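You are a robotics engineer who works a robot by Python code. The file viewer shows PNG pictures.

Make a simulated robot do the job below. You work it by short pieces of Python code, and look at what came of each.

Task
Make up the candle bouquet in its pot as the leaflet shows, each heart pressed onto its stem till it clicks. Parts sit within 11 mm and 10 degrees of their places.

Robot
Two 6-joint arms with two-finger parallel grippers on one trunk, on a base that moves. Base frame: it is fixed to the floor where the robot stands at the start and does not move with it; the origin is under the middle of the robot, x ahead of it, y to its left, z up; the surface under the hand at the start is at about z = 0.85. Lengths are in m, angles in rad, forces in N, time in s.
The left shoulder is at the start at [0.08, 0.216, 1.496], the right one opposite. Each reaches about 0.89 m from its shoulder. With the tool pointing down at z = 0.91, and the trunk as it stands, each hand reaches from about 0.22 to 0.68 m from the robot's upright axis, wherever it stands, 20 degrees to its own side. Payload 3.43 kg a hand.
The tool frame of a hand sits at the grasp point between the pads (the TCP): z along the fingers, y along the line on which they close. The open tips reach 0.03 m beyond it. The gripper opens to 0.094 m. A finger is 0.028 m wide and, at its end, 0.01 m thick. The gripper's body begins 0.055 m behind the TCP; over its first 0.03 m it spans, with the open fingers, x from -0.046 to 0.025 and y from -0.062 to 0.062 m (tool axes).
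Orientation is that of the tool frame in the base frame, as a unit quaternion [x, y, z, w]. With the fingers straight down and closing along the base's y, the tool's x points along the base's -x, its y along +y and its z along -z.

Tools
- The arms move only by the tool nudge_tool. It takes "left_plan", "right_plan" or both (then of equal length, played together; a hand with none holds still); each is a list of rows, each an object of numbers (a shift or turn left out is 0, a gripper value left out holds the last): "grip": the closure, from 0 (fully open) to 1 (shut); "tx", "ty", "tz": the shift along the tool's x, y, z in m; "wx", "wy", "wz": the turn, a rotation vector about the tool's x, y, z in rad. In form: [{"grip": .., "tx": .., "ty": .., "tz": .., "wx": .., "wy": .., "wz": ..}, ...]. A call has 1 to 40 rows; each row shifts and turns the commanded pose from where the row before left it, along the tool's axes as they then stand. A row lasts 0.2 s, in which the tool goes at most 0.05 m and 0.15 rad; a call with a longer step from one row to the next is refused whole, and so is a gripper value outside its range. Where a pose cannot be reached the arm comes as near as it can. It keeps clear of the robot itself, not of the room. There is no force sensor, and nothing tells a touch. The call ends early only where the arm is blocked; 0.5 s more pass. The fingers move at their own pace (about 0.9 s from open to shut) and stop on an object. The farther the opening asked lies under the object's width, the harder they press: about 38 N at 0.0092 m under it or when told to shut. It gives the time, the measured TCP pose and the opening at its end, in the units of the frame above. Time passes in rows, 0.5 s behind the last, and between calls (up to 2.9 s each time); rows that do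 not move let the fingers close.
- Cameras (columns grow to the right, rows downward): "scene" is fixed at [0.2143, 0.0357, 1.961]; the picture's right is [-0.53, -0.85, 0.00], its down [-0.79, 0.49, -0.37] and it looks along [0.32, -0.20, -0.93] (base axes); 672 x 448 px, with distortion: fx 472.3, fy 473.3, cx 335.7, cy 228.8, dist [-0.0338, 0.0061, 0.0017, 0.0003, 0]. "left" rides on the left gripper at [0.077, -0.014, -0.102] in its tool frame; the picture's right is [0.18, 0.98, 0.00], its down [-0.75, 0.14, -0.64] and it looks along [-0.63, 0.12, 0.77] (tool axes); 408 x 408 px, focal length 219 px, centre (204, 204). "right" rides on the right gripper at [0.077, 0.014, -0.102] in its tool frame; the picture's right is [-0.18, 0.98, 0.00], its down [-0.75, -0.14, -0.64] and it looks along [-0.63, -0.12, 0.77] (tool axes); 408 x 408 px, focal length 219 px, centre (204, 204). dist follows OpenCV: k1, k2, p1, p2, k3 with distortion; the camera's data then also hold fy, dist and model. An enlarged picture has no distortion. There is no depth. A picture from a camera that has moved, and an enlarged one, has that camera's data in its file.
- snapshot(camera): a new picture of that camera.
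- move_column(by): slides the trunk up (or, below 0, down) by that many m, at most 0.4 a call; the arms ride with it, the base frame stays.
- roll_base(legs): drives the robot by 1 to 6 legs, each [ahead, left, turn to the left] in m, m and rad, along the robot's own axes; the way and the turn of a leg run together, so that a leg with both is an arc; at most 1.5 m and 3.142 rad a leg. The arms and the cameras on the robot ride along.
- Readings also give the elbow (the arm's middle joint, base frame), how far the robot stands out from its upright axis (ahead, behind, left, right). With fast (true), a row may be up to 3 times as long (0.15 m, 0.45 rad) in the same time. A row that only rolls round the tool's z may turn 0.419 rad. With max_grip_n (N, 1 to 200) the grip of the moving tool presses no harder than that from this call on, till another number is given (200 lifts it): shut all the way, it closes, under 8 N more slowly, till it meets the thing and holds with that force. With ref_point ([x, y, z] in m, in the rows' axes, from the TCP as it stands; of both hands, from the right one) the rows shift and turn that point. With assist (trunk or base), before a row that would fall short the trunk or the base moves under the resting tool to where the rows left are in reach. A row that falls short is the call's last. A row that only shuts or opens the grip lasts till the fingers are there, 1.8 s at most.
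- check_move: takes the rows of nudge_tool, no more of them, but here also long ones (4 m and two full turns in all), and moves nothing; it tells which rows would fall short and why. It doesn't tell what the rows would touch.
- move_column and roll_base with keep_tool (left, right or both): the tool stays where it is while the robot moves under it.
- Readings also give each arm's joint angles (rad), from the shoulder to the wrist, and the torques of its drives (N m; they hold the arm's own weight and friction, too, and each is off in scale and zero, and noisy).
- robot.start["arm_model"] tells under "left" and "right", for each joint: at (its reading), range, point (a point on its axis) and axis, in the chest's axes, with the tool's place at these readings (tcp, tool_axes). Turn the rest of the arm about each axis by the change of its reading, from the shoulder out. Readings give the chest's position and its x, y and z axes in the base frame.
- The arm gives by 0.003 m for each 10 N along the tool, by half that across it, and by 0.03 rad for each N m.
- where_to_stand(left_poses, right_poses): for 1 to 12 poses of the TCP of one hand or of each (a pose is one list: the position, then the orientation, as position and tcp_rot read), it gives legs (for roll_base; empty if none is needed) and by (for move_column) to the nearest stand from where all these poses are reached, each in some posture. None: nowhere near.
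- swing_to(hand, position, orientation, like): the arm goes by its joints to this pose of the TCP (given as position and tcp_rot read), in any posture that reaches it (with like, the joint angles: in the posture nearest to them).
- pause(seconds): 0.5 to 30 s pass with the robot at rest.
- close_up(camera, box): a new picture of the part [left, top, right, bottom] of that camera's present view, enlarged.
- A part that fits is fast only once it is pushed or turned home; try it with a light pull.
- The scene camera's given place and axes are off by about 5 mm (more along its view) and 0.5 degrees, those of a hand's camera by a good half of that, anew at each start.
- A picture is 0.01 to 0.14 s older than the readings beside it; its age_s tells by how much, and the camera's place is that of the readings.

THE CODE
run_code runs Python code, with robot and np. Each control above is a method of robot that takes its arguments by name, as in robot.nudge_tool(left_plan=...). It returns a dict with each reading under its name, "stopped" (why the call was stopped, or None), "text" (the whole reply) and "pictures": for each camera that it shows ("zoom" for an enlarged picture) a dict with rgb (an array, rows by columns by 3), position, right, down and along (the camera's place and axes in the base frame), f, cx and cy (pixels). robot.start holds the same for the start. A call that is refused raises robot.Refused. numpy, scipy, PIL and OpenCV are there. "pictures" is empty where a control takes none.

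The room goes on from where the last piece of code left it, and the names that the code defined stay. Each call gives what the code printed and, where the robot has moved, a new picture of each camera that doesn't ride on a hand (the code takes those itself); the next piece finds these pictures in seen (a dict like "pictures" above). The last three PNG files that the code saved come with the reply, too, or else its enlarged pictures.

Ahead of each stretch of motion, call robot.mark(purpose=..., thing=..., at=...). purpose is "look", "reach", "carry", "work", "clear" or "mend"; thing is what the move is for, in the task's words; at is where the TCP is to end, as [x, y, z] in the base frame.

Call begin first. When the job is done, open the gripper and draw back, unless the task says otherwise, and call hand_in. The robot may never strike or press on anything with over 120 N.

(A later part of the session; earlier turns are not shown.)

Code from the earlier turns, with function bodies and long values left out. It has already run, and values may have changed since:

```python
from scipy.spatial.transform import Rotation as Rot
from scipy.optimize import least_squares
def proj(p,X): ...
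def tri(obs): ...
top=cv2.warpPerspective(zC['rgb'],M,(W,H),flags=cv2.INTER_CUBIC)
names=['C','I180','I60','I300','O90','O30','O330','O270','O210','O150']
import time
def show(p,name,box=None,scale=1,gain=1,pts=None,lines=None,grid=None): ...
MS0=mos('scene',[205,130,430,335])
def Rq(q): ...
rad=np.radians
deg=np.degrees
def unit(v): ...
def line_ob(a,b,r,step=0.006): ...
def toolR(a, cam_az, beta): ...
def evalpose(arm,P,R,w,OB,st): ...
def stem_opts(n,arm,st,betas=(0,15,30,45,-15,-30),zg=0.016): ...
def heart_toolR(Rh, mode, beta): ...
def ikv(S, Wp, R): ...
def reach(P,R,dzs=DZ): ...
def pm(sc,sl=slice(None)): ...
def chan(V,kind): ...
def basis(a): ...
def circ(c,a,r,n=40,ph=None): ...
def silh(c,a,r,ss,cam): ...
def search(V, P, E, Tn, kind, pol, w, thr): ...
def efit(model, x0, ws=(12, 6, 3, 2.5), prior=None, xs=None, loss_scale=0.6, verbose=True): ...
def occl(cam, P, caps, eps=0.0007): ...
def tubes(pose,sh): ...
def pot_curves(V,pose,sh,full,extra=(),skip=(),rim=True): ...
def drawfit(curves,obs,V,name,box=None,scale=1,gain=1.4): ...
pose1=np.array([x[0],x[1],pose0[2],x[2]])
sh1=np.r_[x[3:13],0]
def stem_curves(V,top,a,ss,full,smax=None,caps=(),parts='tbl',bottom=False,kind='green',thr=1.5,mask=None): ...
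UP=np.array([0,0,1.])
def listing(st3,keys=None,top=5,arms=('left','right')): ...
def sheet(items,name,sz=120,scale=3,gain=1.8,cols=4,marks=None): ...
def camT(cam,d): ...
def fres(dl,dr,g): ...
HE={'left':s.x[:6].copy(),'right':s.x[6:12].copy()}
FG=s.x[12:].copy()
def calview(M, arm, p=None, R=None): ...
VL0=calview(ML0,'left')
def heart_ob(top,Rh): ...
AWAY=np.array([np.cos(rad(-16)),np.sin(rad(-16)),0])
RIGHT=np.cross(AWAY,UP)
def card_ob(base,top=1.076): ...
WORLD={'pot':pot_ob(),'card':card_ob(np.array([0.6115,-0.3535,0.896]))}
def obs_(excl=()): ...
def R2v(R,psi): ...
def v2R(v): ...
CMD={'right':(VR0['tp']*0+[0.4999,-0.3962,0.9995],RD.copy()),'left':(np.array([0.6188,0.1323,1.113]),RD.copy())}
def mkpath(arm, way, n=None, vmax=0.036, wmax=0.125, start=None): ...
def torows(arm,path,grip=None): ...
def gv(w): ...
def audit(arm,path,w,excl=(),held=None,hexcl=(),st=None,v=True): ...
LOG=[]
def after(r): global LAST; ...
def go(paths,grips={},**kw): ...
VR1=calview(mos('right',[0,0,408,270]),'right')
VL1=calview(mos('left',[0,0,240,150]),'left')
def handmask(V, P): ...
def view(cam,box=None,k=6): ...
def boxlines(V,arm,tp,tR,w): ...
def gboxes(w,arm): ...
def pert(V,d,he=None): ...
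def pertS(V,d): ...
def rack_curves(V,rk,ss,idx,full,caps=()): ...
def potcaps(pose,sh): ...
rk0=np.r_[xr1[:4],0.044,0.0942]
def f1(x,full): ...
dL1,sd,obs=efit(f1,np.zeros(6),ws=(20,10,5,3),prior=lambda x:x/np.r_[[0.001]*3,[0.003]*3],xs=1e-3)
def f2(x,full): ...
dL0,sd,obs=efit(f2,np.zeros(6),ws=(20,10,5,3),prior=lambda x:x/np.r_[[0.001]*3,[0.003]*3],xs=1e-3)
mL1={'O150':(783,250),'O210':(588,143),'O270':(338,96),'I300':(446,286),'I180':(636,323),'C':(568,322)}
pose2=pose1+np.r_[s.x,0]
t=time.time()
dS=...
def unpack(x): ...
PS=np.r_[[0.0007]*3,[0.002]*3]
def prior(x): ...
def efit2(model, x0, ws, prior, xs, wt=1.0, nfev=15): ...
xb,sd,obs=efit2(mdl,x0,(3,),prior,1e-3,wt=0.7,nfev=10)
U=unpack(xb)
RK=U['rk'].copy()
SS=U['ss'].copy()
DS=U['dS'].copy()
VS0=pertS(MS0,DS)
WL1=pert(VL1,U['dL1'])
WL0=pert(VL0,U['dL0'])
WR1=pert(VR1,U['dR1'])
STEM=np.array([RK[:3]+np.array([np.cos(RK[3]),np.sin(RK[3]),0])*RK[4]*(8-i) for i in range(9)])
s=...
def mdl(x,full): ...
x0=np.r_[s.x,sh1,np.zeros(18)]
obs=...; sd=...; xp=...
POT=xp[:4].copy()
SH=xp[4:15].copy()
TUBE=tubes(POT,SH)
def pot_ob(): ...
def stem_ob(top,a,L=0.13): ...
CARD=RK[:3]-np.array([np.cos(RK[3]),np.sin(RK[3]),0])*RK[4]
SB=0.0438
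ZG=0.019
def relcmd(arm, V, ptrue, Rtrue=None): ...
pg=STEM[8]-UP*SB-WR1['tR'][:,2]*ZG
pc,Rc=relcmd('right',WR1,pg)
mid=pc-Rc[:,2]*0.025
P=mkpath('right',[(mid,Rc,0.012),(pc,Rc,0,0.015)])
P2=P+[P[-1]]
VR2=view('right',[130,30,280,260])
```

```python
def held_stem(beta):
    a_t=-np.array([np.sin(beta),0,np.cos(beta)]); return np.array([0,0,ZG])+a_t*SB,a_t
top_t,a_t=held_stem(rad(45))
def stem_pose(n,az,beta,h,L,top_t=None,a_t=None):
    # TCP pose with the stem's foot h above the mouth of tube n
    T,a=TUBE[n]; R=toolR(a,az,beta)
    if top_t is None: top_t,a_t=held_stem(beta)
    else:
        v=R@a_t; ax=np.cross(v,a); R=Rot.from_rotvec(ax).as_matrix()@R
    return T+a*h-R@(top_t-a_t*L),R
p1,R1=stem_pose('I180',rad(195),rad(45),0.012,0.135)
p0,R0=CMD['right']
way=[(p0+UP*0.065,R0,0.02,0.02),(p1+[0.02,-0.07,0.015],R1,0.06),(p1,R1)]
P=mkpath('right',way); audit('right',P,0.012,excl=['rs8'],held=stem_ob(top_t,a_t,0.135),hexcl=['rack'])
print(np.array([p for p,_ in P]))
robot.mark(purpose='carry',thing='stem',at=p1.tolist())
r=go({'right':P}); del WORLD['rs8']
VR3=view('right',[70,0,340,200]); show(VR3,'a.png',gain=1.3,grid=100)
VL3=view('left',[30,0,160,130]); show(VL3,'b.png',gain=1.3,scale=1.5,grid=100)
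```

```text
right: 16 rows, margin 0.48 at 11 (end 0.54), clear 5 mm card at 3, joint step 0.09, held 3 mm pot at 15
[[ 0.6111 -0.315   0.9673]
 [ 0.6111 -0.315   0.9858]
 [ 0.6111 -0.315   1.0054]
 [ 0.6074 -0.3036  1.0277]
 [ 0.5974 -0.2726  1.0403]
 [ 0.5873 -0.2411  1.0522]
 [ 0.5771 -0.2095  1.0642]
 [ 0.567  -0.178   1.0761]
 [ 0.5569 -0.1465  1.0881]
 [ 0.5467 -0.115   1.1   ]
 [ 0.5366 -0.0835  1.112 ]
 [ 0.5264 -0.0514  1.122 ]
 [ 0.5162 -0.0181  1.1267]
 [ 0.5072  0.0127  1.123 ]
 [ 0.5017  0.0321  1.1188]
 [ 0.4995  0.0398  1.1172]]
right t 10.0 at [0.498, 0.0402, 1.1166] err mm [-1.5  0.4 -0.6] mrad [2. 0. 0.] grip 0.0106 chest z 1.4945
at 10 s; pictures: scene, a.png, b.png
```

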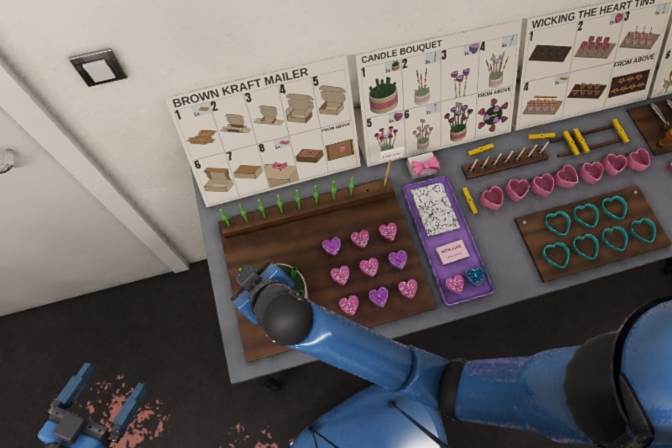

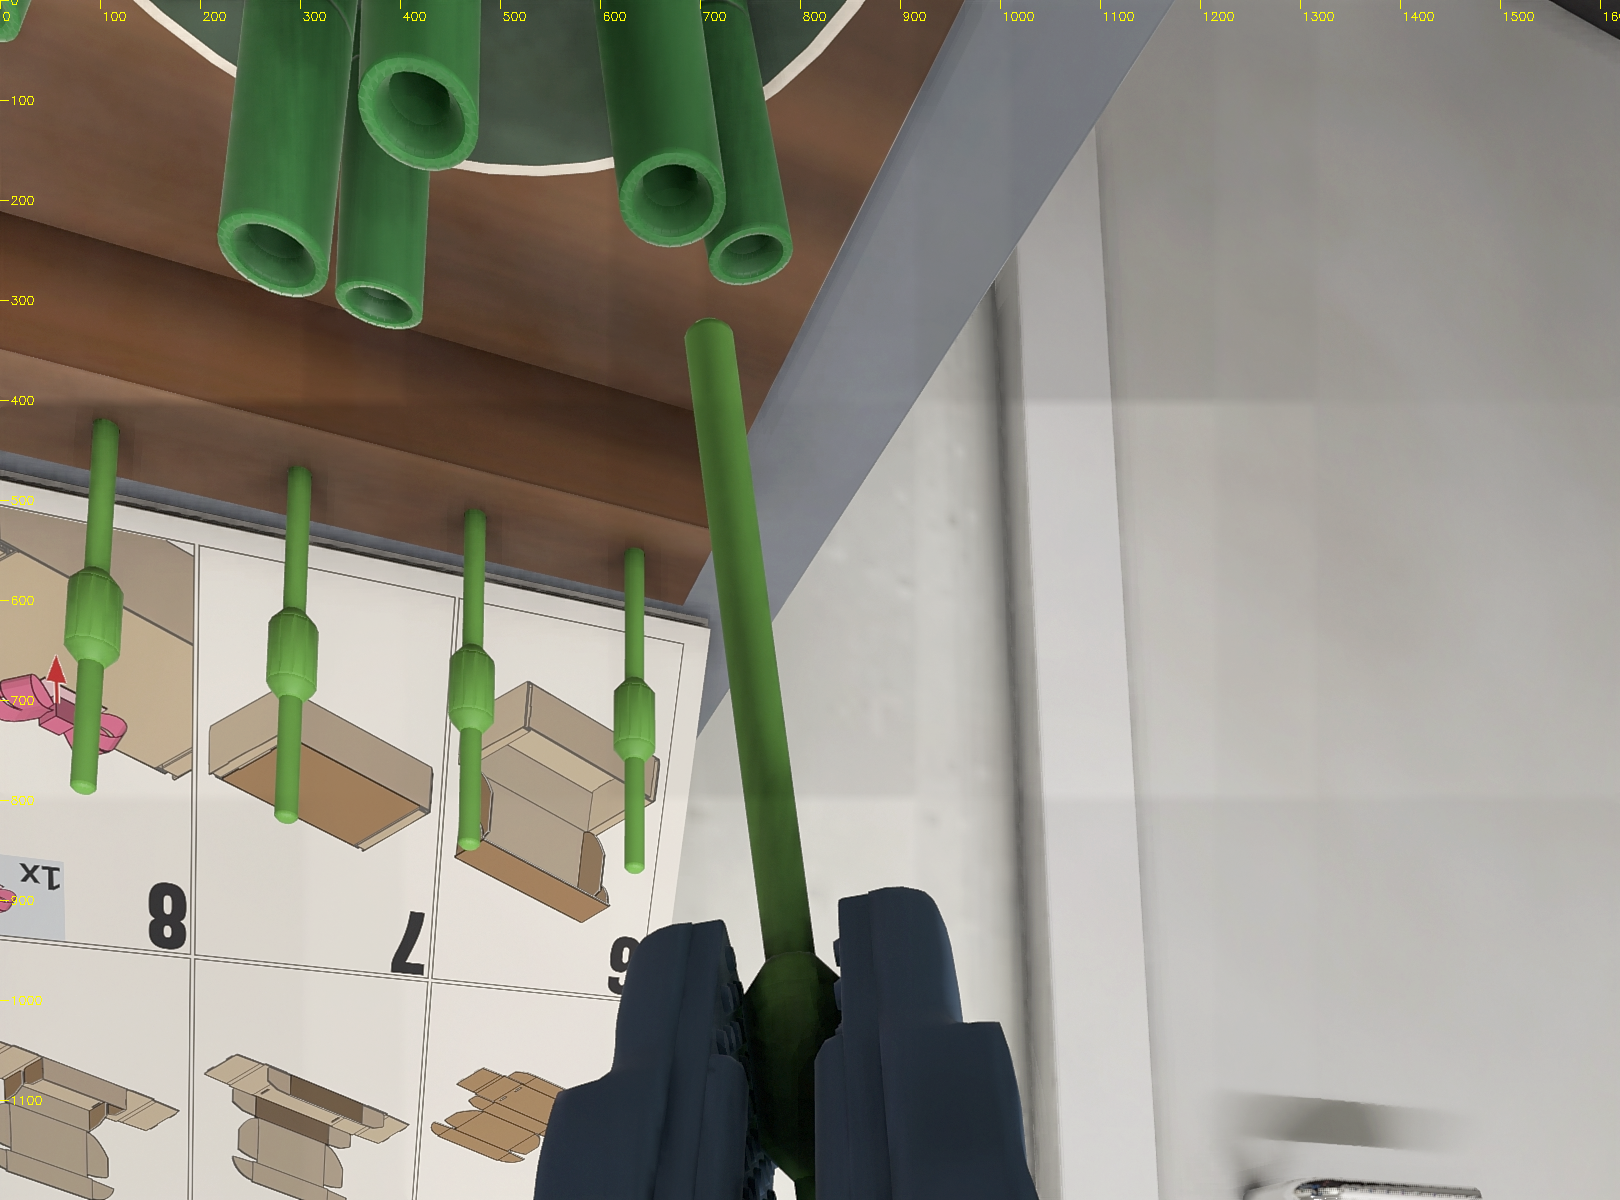

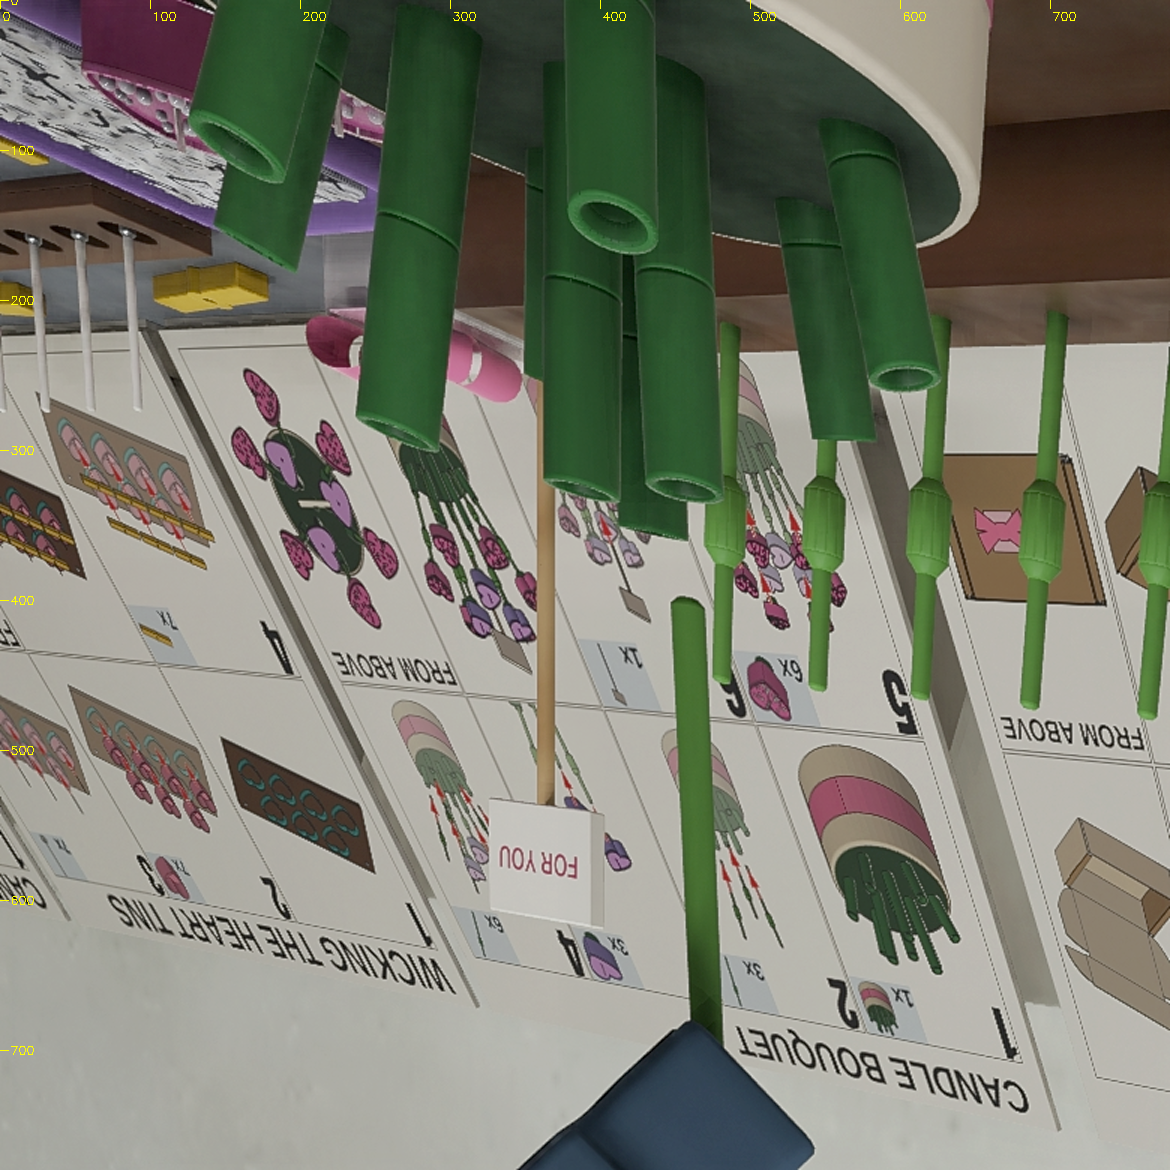

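```python
PLACED={}   # tube name -> (top, axis) of the stem standing in it
def stemcaps():
    c=[]
    for top,a in PLACED.values(): c+=[(top-a*0.1,top,0.0034),(top-a*0.055,top-a*0.033,0.0066)]
    return c
def tiltax(a,d):
    u,v=basis(a); return unit(a+u*d[0]+v*d[1])
def register(V,ws=(16,8,4,2.5),extra=(),skip=(),sig=(0.0012,0.003),rim=True):
    ps=np.r_[[sig[0]]*3,[sig[1]]*3]; caps=stemcaps()+list(extra)
    f=(lambda x:pert(V,x)) if 'arm' in V else (lambda x:pertS(V,DS+x))
    x,sd,obs=efit2(lambda x,full:pot_curves(f(x),POT,SH,full,extra=caps,skip=list(PLACED)+list(skip),rim=rim),np.zeros(6),ws,lambda x:x/ps,1e-3,wt=0.7,nfev=8)
    W=f(x); W['obs']=obs; W['d']=x; print(V['cam'],'pose fix',(x*1000).round(1)); return W
def fit_held(Ws,foot,a,L,ws=(16,8,4,2.5),sig=(0.002,0.02),smin=0.056,rr=None,kind='green'):
    caps=potcaps(POT,SH)+stemcaps()
    def mdl(x,full):
        ax=tiltax(a,x[3:5]); ss=SS.copy(); ss[5]=L; out=[]
        for W in Ws: out+=stem_curves(W,foot+x[:3]+ax*L,ax,ss,full,caps=caps,parts='l',bottom=True,thr=2)
        return out
    x,sd,obs=efit2(mdl,np.zeros(5),ws,lambda x:x/np.r_[[sig[0]]*3,[sig[1]]*2],1e-3,wt=0.7)
    return foot+x[:3],tiltax(a,x[3:5]),sd,mdl(x,False),obs
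foot=VR3['tp']+VR3['tR']@(top_t-a_t*0.13); ax=VR3['tR']@a_t
ex=[(foot-ax*0.004,foot+ax*0.1,0.005)]
WR3=register(VR3,extra=ex); WL3=register(VL3,extra=ex,rim=False)
f0,_=tri([(WR3,709,333),(WL3,458.5,400)]); print(f0,_)
f,a,sd,cv,obs=fit_held([WR3,WL3],f0,WR3['tR']@a_t,0.13)
T,aT=TUBE['I180']; d=f-T; print('foot above',d@aT,'side',(d-aT*(d@aT))*1000,'angle',deg(np.cross(a,aT)),sd*1000)
ft=WR3['tR'].T@(f-WR3['tp']); at=WR3['tR'].T@a; print('foot in tool',ft*1000,at,'L',(top_t-ft)@at,'bead',(ft+at*((top_t-ft)@at-SB))*1000)
drawfit(cv+pot_curves(WR3,POT,SH,False),obs+WR3['obs'],WR3,'a.png'); drawfit(cv+pot_curves(WL3,POT,SH,False,rim=False),obs+WL3['obs'],WL3,'b.png')
```

```text
n 301 of 1040 median 0.51 inl 0.9
right pose fix [ 1.8  0.5 -0.6  1.  -1.3 -0.4]
n 554 of 920 median 0.32 inl 0.88
left pose fix [ 0.4 -0.4 -0.1  0.6 -0.8 -1.4]
[0.5081 0.0336 1.0176] [np.float64(9.215444229612137e-05), np.float64(9.215444229613713e-05)]
n 130 of 176 median 0.29 inl 1.0
foot above 0.017662526353195256 side [-1.2164  1.8077 -0.171 ] angle [-0.1481  0.0857 -0.0051] [0.1009 0.0469 0.097  2.6112 1.5994]
foot in tool [60.4289  0.3432 79.5838] [-0.7055 -0.0011 -0.7088] L 0.12936908118613993 bead [ 0.064   0.2514 18.9362]
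at 10 s; pictures: a.png, b.png
```

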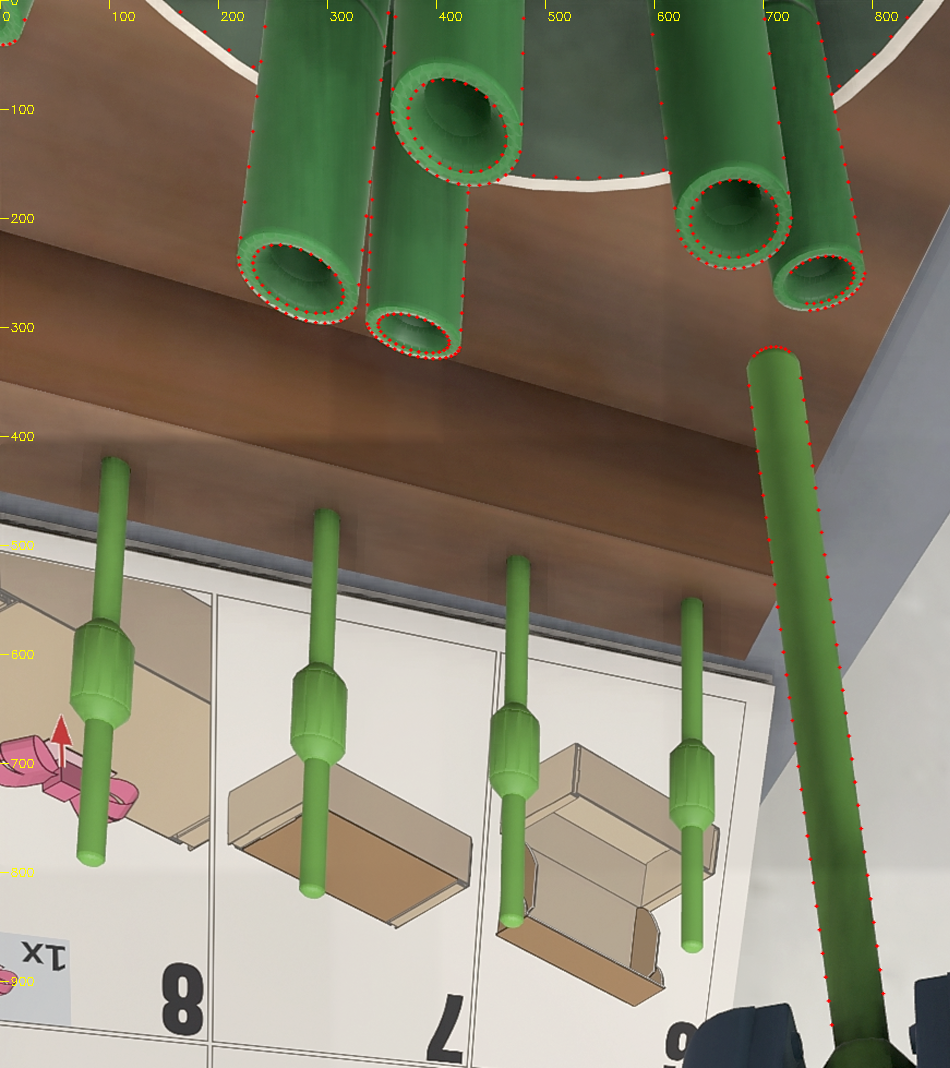

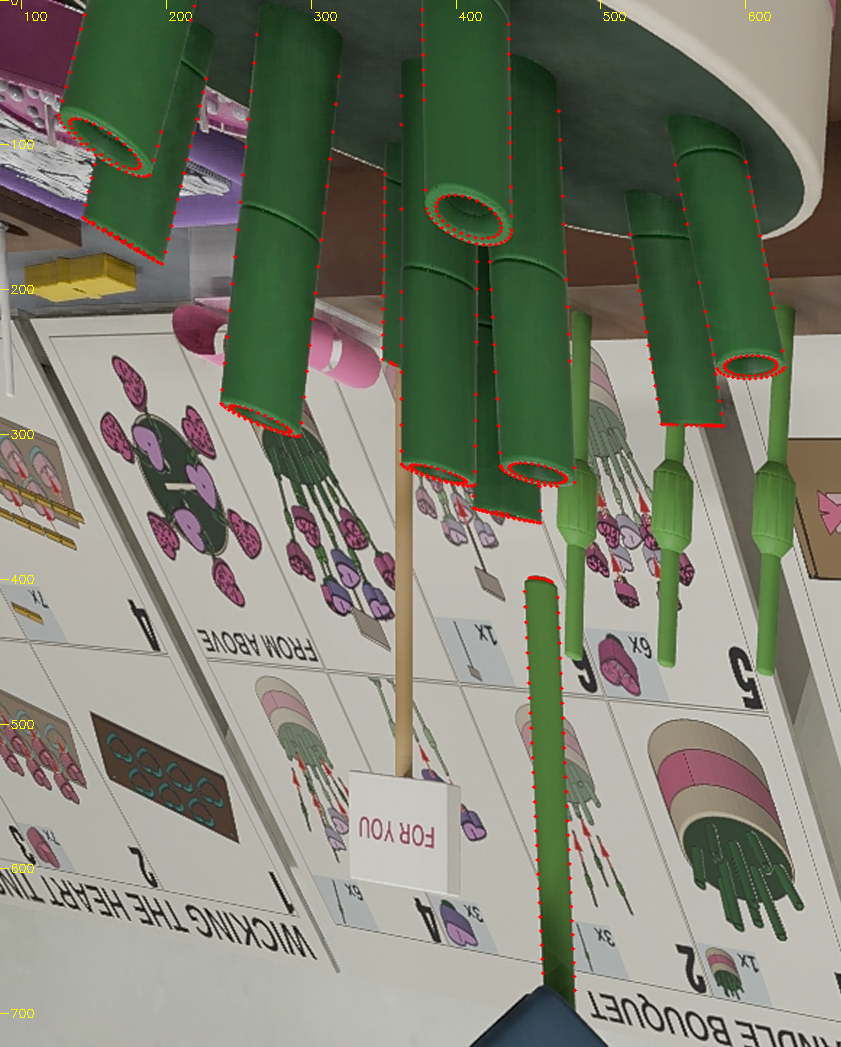

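```python
SS[5]=0.13
pc,Rc=CMD['right']; p2=pc+(T+aT*0.0025-f)
robot.mark(purpose='carry',thing='stem',at=(p2-aT*0.0325).tolist())
r=go({'right':mkpath('right',[(p2,Rc,0,0.008)])})
def check_stem(n,arm,ft,at,other=True,draw=True,L=0.13):
    V=view(arm,[100,0,300,165]); foot=V['tp']+V['tR']@ft; ax=V['tR']@at; ex=[(foot-ax*0.002,foot+ax*0.1,0.0045)]
    W=register(V,extra=ex); Ws=[W]; foot=W['tp']+W['tR']@ft; ax=W['tR']@at
    if other:
        o='left' if arm=='right' else 'right'; Vo=viewat(o,np.array([T for T,_ in TUBE.values()]+[foot+ax*0.07,POT[:3]]),8); Ws.append(register(Vo,extra=ex,rim=False))
    f,a,sd,cv,obs=fit_held(Ws,foot,ax,L,ws=(8,4,2.5),sig=(0.001,0.01))
    T,aT=TUBE[n]; d=f-T; print('foot above mm',round(1000*d@aT,1),'side',((d-aT*(d@aT))*1000).round(2),'angle',deg(np.cross(a,aT)).round(2),'sd',(sd*1000).round(2),'vs grip',((f-foot)*1000).round(2))
    if draw:
        for W_,nm in zip(Ws,('a.png','b.png')): drawfit(cv+pot_curves(W_,POT,SH,False,rim=W_ is W),obs+W_['obs'],W_,nm)
    return f,a,Ws
def camnow(cam):
    if cam=='scene': return {k:v for k,v in robot.start['pictures']['scene'].items() if k!='rgb'}
    pc,Rc=camT(cam,HE[cam]); tp=np.array(LAST[cam+'_position']); tR=Rq(LAST[cam+'_tcp_rot']); R=tR@Rc
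    return dict(position=tp+tR@pc,right=R[:,0],down=R[:,1],along=R[:,2],f=218.6,cx=204,cy=204)
def viewat(cam,P,pad=10,k=6):
    q=proj(camnow(cam),P); return view(cam,[*(q.min(0)-pad),*(q.max(0)+pad)],k)
f,a,Ws=check_stem('I180','right',ft,at)
```

```text
right t 11.1 at [0.5003, 0.0368, 1.1031] err mm [0.1 0.6 0.8] mrad [1. 2. 2.] grip 0.0106 chest z 1.4945
n 295 of 1040 median 0.47 inl 0.85
right pose fix [ 1.   0.2  0.   0.3  0.6 -1. ]
n 508 of 920 median 0.31 inl 0.89
left pose fix [ 0.7 -0.5  0.   0.9 -0.5 -1.6]
n 122 of 176 median 0.29 inl 0.98
foot above mm 3.6 side [ 1.19 -0.35  0.  ] angle [-0.15  0.08 -0.  ] sd [0.12 0.05 0.11 2.77 1.68] vs grip [-0.12 -0.01  0.22]
at 11 s; pictures: scene, a.png, b.png
```

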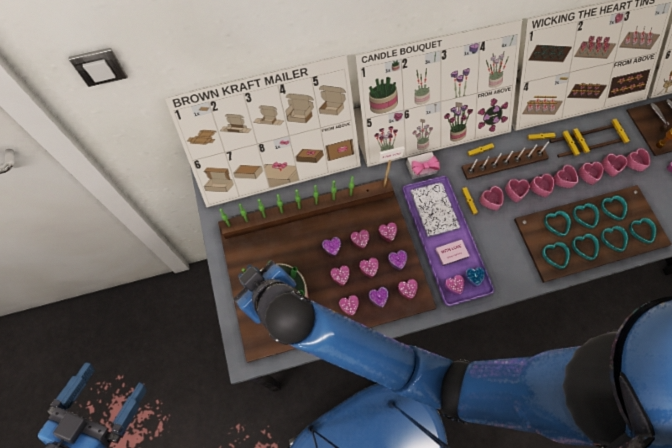

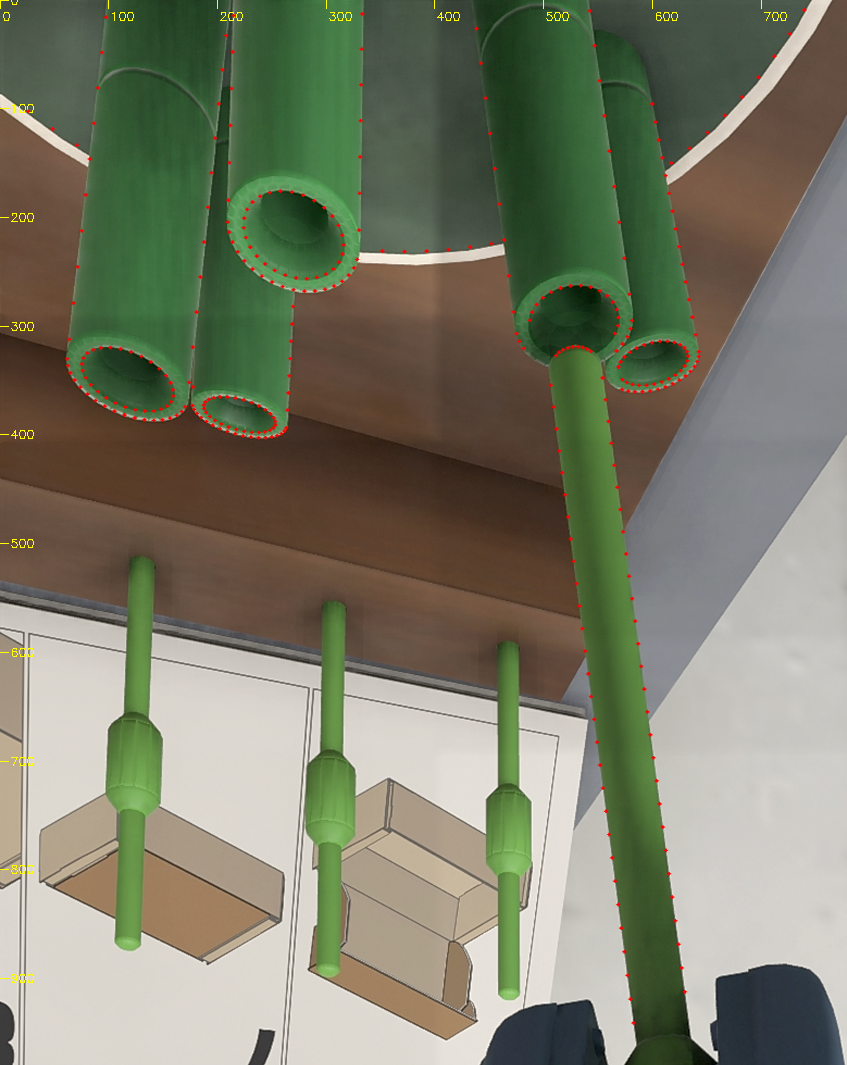

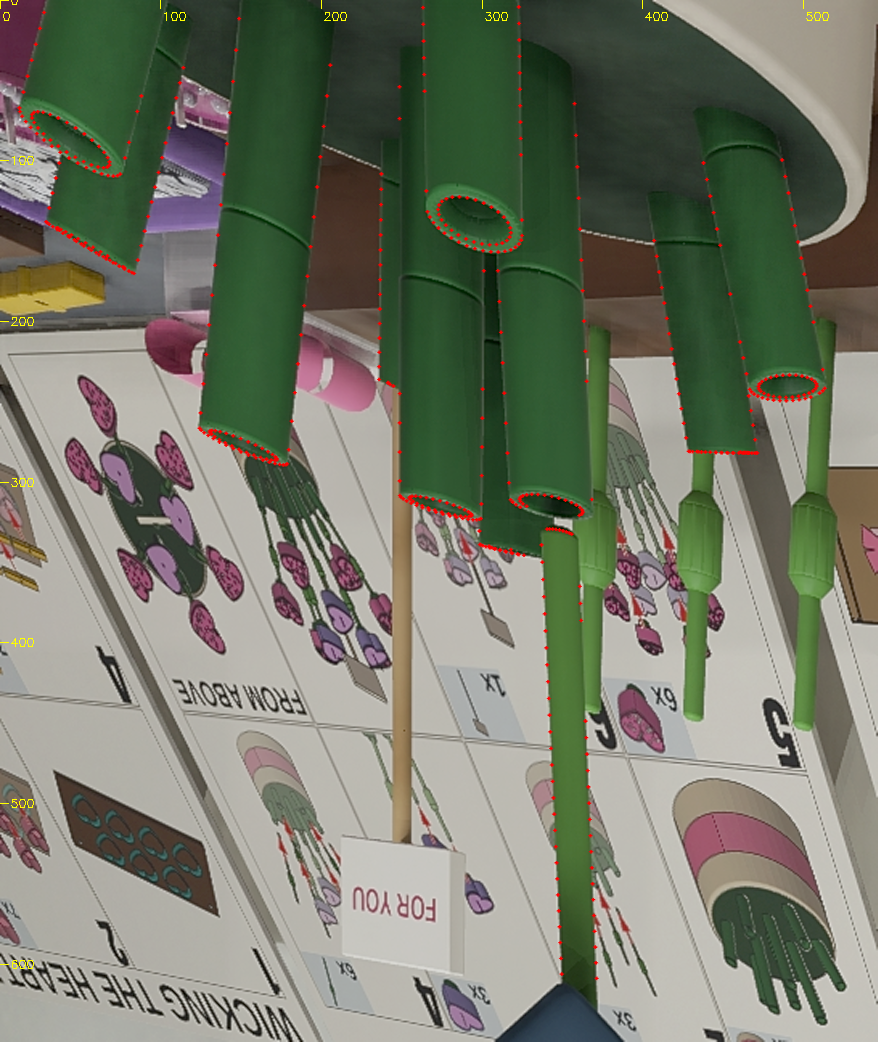

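```python
pc,Rc=CMD['right']; d=f-T; side=d-aT*(d@aT); h=d@aT
pa=pc-side*0.85-aT*(h-0.0005); pb=pa-aT*0.0325
P=mkpath('right',[(pa,Rc,0.001,0.004),(pb,Rc,0,0.008)]); print(len(P))
r=go({'right':P}); print(r['right_joint torques'],LOG[-2]['right_joint torques'])
def seat_stem(n,arm,ft,at):
    T,aT=TUBE[n]; V=view(arm,[100,20,300,200]); ex=[(T,T+aT*0.1,0.0045)]
    W=register(V,extra=ex); foot=W['tp']+W['tR']@ft; d=foot-T
    print('depth by hand pose',round(-1000*d@aT,1),'side',((d-aT*(d@aT))*1000).round(1)); return W
W=seat_stem('I180','right',ft,at); show(W,'a.png',gain=1.3)
VL=viewat('left',np.array([T for T,_ in TUBE.values()]+[T+aT*0.12,POT[:3]])); show(VL,'b.png',gain=1.3,scale=1.4)
```

```text
6
right t 12.5 at [0.4972, 0.0327, 1.069] err mm [-0.8  0.3  2.1] mrad [ 2. -4.  1.] grip 0.0106 chest z 1.4944
[0.61, 6.8, -0.14, 5.71, -0.21, -0.22, 0.02] [-0.31, 10.36, -0.37, 7.8, -0.43, 0.79, 0.02]
n 392 of 1040 median 0.55 inl 0.79
right pose fix [ 0.8  0.5  0.2 -0.9  1.6  1.6]
depth by hand pose 29.3 side [ 0.1 -0.3  0. ]
at 13 s; pictures: scene, a.png, b.png
```

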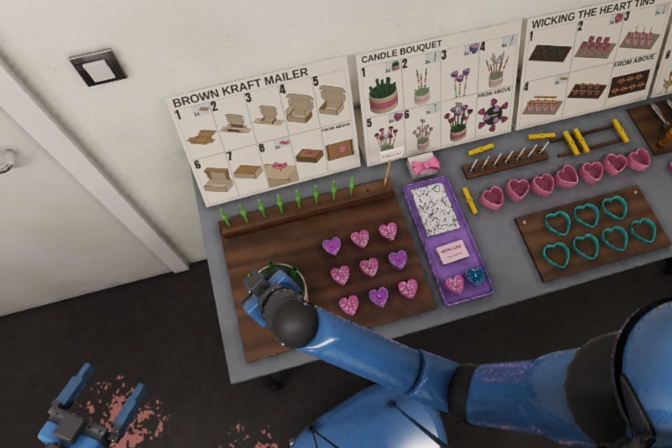

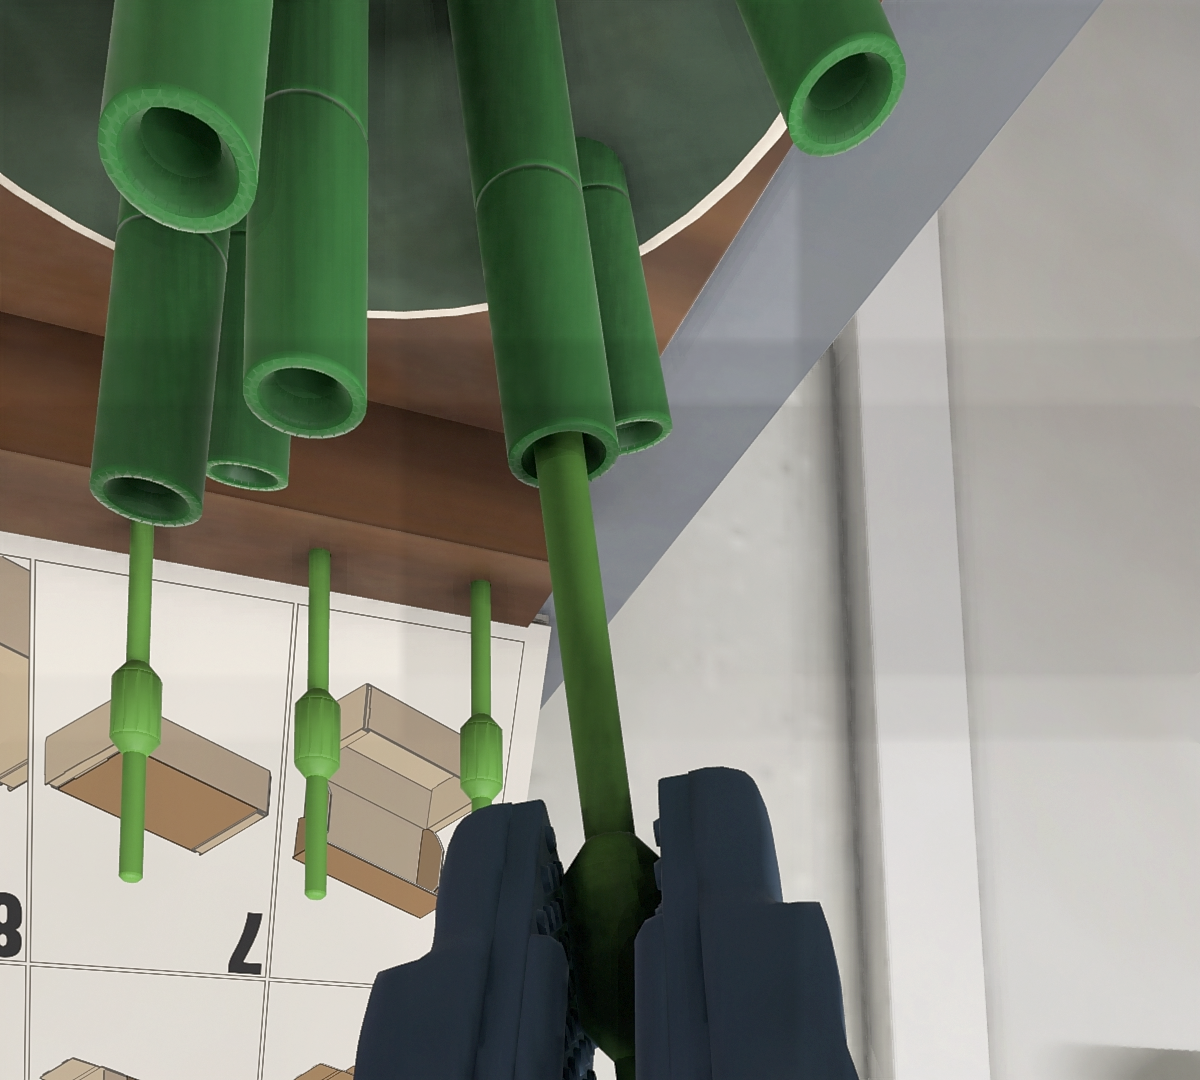

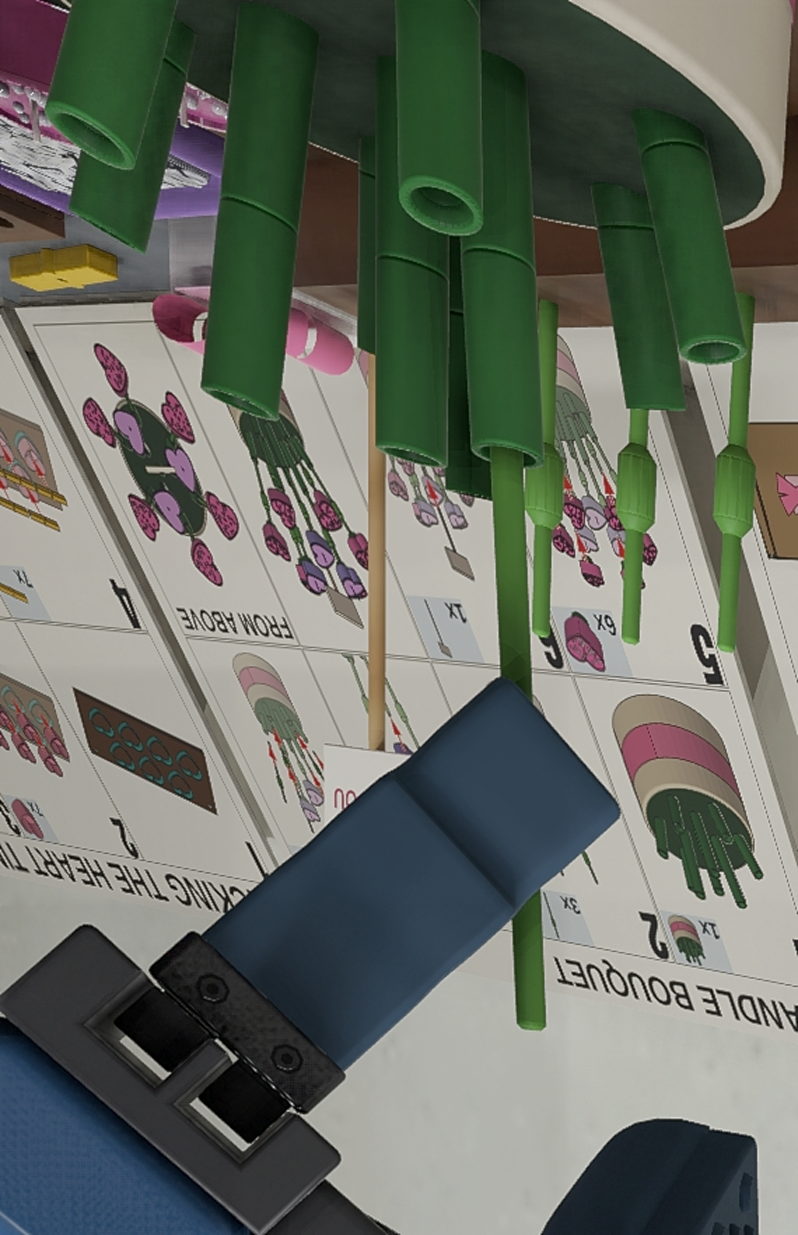

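```python
PLACED['I180']=(T+aT*0.1005,aT); WORLD['sI180']=stem_ob(*PLACED['I180'])
def stem_grasp(i,az,beta):
    R=toolR(UP,rad(az),rad(beta)); return STEM[i]-UP*SB-R[:,2]*ZG,R
for b in (35,40):
  for az in (164,175,185):
    p,R=stem_grasp(7,az,b); print(b,az,end=' '); audit('right',[(p-R[:,2]*0.05,R),(p,R),(p+UP*0.025,R),(p+UP*0.05,R)],0.032,excl=['rs7'])
  for az in (195,210,225,240):
    p,R=stem_pose('I60',rad(az),rad(b),-0.03,0.13); print('place',b,az,end=' '); audit('right',[(p+TUBE['I60'][1]*0.055,R),(p,R)],0.032)
def leave(arm,way,w,thing,at,wopen=None,excl=(),dry=False):
    # open in place, then follow the way; the opening goes to w on the way
    P=mkpath(arm,way); wopen=wopen or w
    ws=[wopen]*min(3,len(P))+[w]*(len(P)-3); m,c=audit(arm,P,ws,excl=excl)
    if dry: return P
    assert m>0.0 and c>0.001 and len(P)<40
    robot.mark(purpose='clear',thing=thing[0],at=way[0][0].tolist())
    return P,ws
pg,Rg=stem_grasp(7,170,40); p0,R0=CMD['right']
way=[(p0-R0[:,2]*0.06+UP*0.005,R0,0.03),(np.array([0.50,-0.14,1.12]),R0,0.08),(pg-Rg[:,2]*0.075,Rg,0.03),(pg-Rg[:,2]*0.045,Rg)]
P=leave('right',way,0.032,None,None,dry=True)
```

```text
35 164 right: 4 rows, margin 0.79 at 1 (end 0.82), clear 9 mm rs6 at 1, joint step 0.23
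35 175 right: 4 rows, margin 0.77 at 1 (end 0.83), clear 7 mm card at 3, joint step 0.23
35 185 right: 4 rows, margin 0.79 at 1 (end 0.81), clear -0 mm card at 3, joint step 0.23
place 35 195 right: 2 rows, margin 0.36 at 0 (end 0.53), clear 27 mm sI180 at 1, joint step 0.17
place 35 210 right: 2 rows, margin 0.37 at 0 (end 0.54), clear 26 mm sI180 at 1, joint step 0.17
place 35 225 right: 2 rows, margin 0.33 at 0 (end 0.49), clear 23 mm sI180 at 1, joint step 0.16
place 35 240 right: 2 rows, margin 0.26 at 0 (end 0.41), clear 24 mm sI180 at 1, joint step 0.14
40 164 right: 4 rows, margin 0.68 at 1 (end 0.83), clear 9 mm rs6 at 1, joint step 0.23
40 175 right: 4 rows, margin 0.66 at 1 (end 0.82), clear 10 mm rs6 at 1, joint step 0.23
40 185 right: 4 rows, margin 0.69 at 1 (end 0.84), clear 2 mm card at 2, joint step 0.23
place 40 195 right: 2 rows, margin 0.47 at 0 (end 0.58), clear 27 mm sI180 at 1, joint step 0.17
place 40 210 right: 2 rows, margin 0.48 at 0 (end 0.60), clear 26 mm sI180 at 1, joint step 0.17
place 40 225 right: 2 rows, margin 0.43 at 0 (end 0.59), clear 24 mm sI180 at 1, joint step 0.16
place 40 240 right: 2 rows, margin 0.34 at 0 (end 0.48), clear 25 mm sI180 at 1, joint step 0.14
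right: 15 rows, margin 0.34 at 5 (end 0.79), clear 8 mm sI180 at 0, joint step 0.11
at 13 s; pictures: none, as the robot has not moved
```

```python
def release(arm,thing,w,back,excl=(),R=None,dry=False):
    p0,R0=CMD[arm]; way=[(p0+b,R0 if R is None else R,0.015) for b in back] if isinstance(back,list) else [(p0+back,R0 if R is None else R)]
    P=mkpath(arm,way); m,c=audit(arm,P,w,excl=excl)
    if dry: return
    assert m>-0.01 and c>0.0005
    robot.mark(purpose='clear',thing=thing,at=P[-1][0].tolist())
    return go({arm:[(p0,R0)]+P},{arm:gv(w)})
def travel(arm,way,w,purpose,thing,at=None,excl=(),held=None,hexcl=(),grip=True,dry=False,cmin=0.003,**kw):
    P=mkpath(arm,way,**kw); m,c=audit(arm,P,w,excl=excl,held=held,hexcl=hexcl)
    if dry: return P
    assert m>0.0 and c>cmin and len(P)<=40
    robot.mark(purpose=purpose,thing=thing,at=(P[-1][0] if at is None else at).tolist())
    return go({arm:P},{arm:gv(w)} if grip else {})
def fit_rack(arm,i,left):
    idx=[j for j in left if abs(j-i)<=2]
    V=viewat(arm,np.array([STEM[j]-UP*d for j in idx for d in (0,0.095)]),14)
    x,sd,obs=efit2(lambda x,full:rack_curves(pert(V,x),RK,SS,idx,full),np.zeros(6),(20,10,4,2.5),lambda x:x/np.r_[[0.0012]*3,[0.003]*3],1e-3,wt=0.7,nfev=8)
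    W=pert(V,x); print('pose fix',(x*1000).round(1)); drawfit(rack_curves(W,RK,SS,idx,False),obs,W,'a.png'); return W
release('right','stem',0.032,-R0[:,2]*0.05+UP*0.004)
pg,Rg=stem_grasp(7,168,38)
travel('right',[(np.array([0.50,-0.14,1.10]),R0,0.1),(pg-Rg[:,2]*0.075,Rg,0.025),(pg-Rg[:,2]*0.045,Rg)],0.032,'reach','stem',at=pg)
INRACK=list(range(8))
W=fit_rack('right',7,INRACK)
def fit_placed(n,Ws,draw=True,parts='tbl'):
    top0,a0=PLACED[n]; T,aT=TUBE[n]; keep=PLACED.pop(n); caps=potcaps(POT,SH)+stemcaps()+list(HCAPS()); PLACED[n]=keep
    def st(x): 
        a=tiltax(a0,x[3:5]); return top0+x[:3],a
    def mdl(x,full):
        out=[]
        for W in Ws: out+=stem_curves(W,*st(x),SS,full,smax=0.099,caps=caps,thr=2,parts=parts)
        return out
    def pr(x):
        top,a=st(x); foot=top-a*0.13-T; m=top-a*0.105-T
        return np.r_[(foot-aT*(foot@aT))/0.0004,(foot@aT+0.0295)/0.001,(m-aT*(m@aT))/0.0005]
    x,sd,obs=efit2(mdl,np.zeros(5),(14,7,4,2.5),pr,1e-3,wt=0.7)
    top,a=st(x); d=top-T; print(n,'top above mouth',round(d@aT*1000,1),'side',((d-aT*(d@aT))*1000).round(2),'lean deg',deg(np.linalg.norm(np.cross(a,aT))).round(2),'sd',(sd*1000).round(2))
    if draw:
        for W,nm in zip(Ws,('b.png','c.png')): drawfit(mdl(x,False),obs,W,nm)
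    return top,a
def HCAPS(): return []
def potviews(cams,pts):
    Ws=[]
    for c in cams:
        V=viewat(c,np.array([T for T,_ in TUBE.values()]+list(pts)+[POT[:3]+d*0.062 for d in (AWAY,-AWAY,RIGHT,-RIGHT)]),8)
        Ws.append(register(V,extra=HCAPS(),rim=c=='scene',sig=(0.0012,0.003) if c!='scene' else (0.001,0.0005)))
    return Ws
Ws=potviews(['left','scene'],[PLACED['I180'][0]])
PLACED['I180']=fit_placed('I180',Ws)
```

```text
right: 4 rows, margin 0.48 at 3 (end 0.48), clear 8 mm sI180 at 0, joint step 0.07
right t 14.3 at [0.4633, 0.0276, 1.1083] err mm [-1.7  0.   0.1] mrad [-4. -1.  0.] grip 0.0316 chest z 1.4957
right: 13 rows, margin 0.39 at 4 (end 0.84), clear 16 mm rs7 at 12, joint step 0.11
right t 17.4 at [0.5979, -0.2672, 0.9972] err mm [ 0.8  0.4 -0.2] mrad [-1.  2.  4.] grip 0.0316 chest z 1.4957
n 379 of 756 median 0.27 inl 0.99
pose fix [-0.   0.7  0.  -1.1  1.4  1.4]
n 501 of 856 median 0.27 inl 0.87
left pose fix [ 0.9 -0.4  0.7  0.9 -1.3 -2.9]
n 746 of 976 median 0.19 inl 0.99
scene pose fix [-1.1  0.8  0.9  0.1  0.   0.2]
n 235 of 448 median 0.19 inl 0.91
I180 top above mouth 99.8 side [ 0.93  4.03 -0.5 ] lean deg 2.07 sd [0.08 0.1  0.14 1.42 1.47]
at 17 s; pictures: scene, a.png, b.png, c.png
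```

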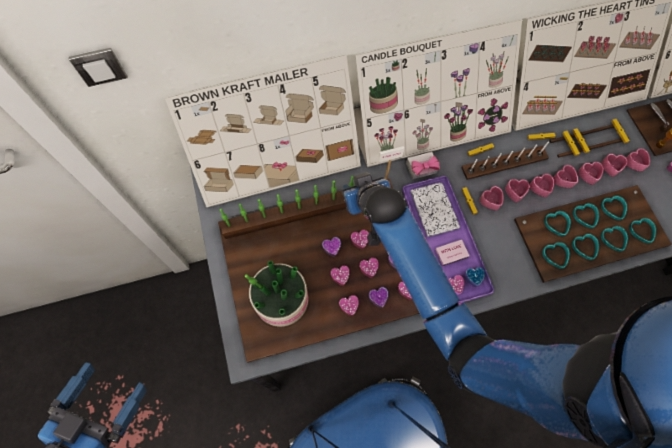

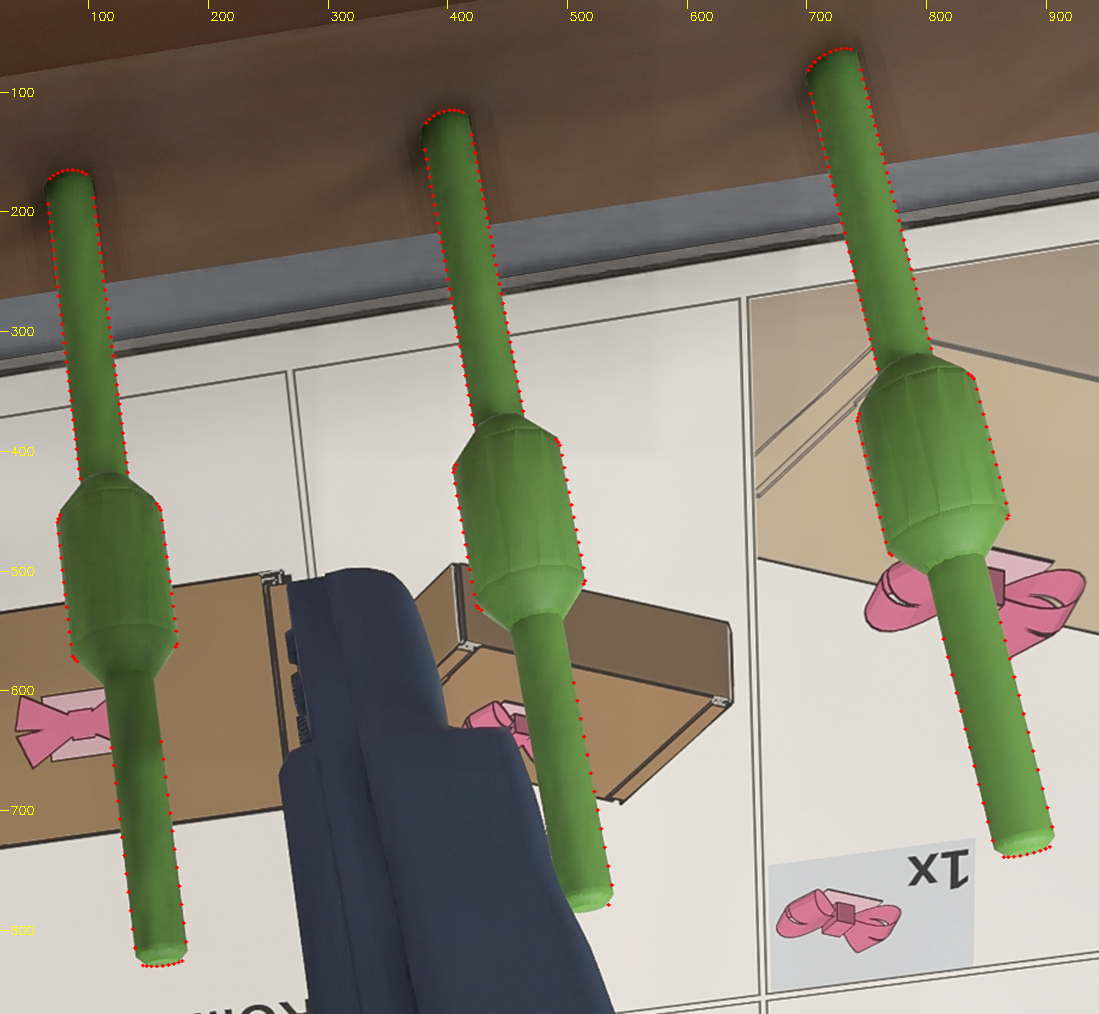

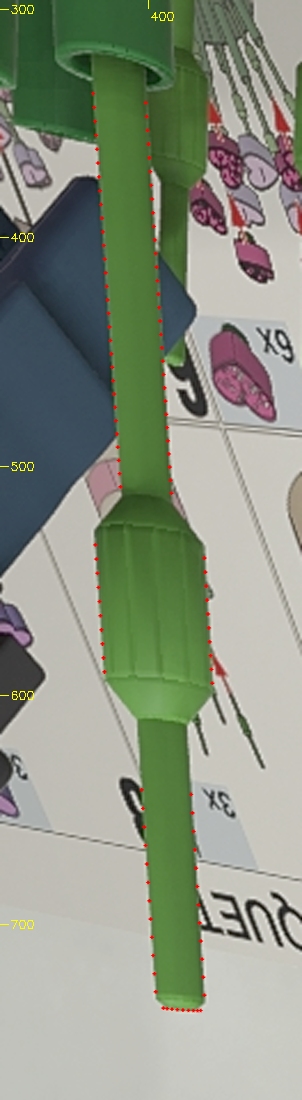

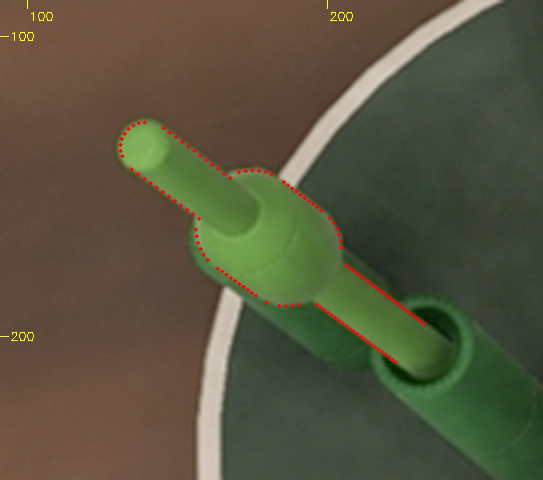

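```python
WORLD['sI180']=stem_ob(*PLACED['I180'])
HELD={}
def grab_stem(arm,i,W,sg=SB,zg=ZG,force=20,w=0.032):
    pg=STEM[i]-UP*sg-W['tR'][:,2]*zg; pc,Rc=relcmd(arm,W,pg)
    P=mkpath(arm,[(pc-Rc[:,2]*0.025,Rc,0.012),(pc,Rc,0,0.015)]); m,c=audit(arm,P,w,excl=['rs%d'%i]); assert c>0.002 and m>0
    robot.mark(purpose='reach',thing='stem',at=pc.tolist())
    r=go({arm:P+[P[-1]]},{arm:[gv(w)]*len(P)+[1.0]},max_grip_n=force)
    at=W['tR'].T@UP; top=np.array([0,0,zg])+at*sg; HELD[arm]=(top,at); return r
def carry_stem(arm,i,n,az,beta,vias,dry=False,h=0.005,lift=0.06,app=0.014,cmin=0.002):
    top,at=HELD[arm]; p1,R1=stem_pose(n,rad(az),rad(beta),h,0.13,top,at); p0,R0=CMD[arm]; aT=TUBE[n][1]
    way=[(p0+UP*lift,R0,0.02,0.02)]+[(p1+v[0],v2R(R2v(R0,0)*(1-v[1])+R2v(R1,0)*v[1]),v[2]) for v in vias]+[(p1+aT*app,R1,0.008),(p1,R1,0,0.01)]
    r=travel(arm,way,0.012,'carry','stem',at=p1-aT*(h+0.03),excl=['rs%d'%i],held=stem_ob(top,at),hexcl=['rack'],grip=False,dry=dry,cmin=cmin)
    if not dry: WORLD.pop('rs%d'%i); INRACK.remove(i)
    return r
r=grab_stem('right',7,W); assert 0.009<r['right_grip_width']<0.0125
carry_stem('right',7,'I60',205,38,[(np.array([0.02,-0.07,0.015]),0.9,0.05)])
top,at=HELD['right']; f,a,Ws=check_stem('I60','right',top-at*0.13,at)
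```

```text
right: 4 rows, margin 0.70 at 3 (end 0.70), clear 10 mm rs6 at 3, joint step 0.08
right t 20.0 at [0.6243, -0.2748, 0.9616] err mm [ 0.3 -0.4  0.5] mrad [-1.  2.  4.] grip 0.0108 chest z 1.4957
right: 14 rows, margin 0.44 at 10 (end 0.50), clear 17 mm card at 1, joint step 0.09, held -4 mm pot at 13
right t 23.2 at [0.5182, -0.0322, 1.1056] err mm [-0.8 -0.4 -0.8] mrad [-3. -1. -3.] grip 0.0109 chest z 1.4957
n 352 of 976 median 0.56 inl 0.86
right pose fix [ 0.6  0.9  1.1 -0.1  2.   0.8]
n 499 of 856 median 0.28 inl 0.88
left pose fix [ 1.5  0.4  1.8  0.1 -0.7 -0.2]
n 120 of 176 median 0.29 inl 1.0
foot above mm 6.8 side [-1.04  0.98  0.17] angle [0.03 0.04 0.  ] sd [0.09 0.06 0.1  2.34 1.91] vs grip [0.06 0.03 1.08]
Traceback (most recent call last):
  File "code38", line 17, in <module>
    top,at=HELD['right']; f,a,Ws=check_stem('I60','right',top-at*0.13,at)
                                 ~~~~~~~~~~^^^^^^^^^^^^^^^^^^^^^^^^^^^^^^
  File "code34", line 13, in check_stem
    for W_,nm in zip(Ws,('a.png','b.png')): drawfit(cv+pot_curves(W_,POT,SH,False,rim=W_ is W),obs+W_['obs'],W_,nm)
                                            ~~~~~~~^^^^^^^^^^^^^^^^^^^^^^^^^^^^^^^^^^^^^^^^^^^^^^^^^^^^^^^^^^^^^^^^
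  File "code15", line 82, in drawfit
    pts=[proj(c[0],c[1])[o[2]] for c,o in zip(curves,obs) if c[0]['rgb'] is V['rgb']]; pts=np.concatenate(pts)
         ~~~~~~~~~~~~~~~^^^^^^
IndexError: boolean index did not match indexed array along axis 0; size of axis is 36 but size of corresponding boolean axis is 28
at 23 s; pictures: scene, 248_zoom.png, 249_zoom.png, 250_zoom.png
```

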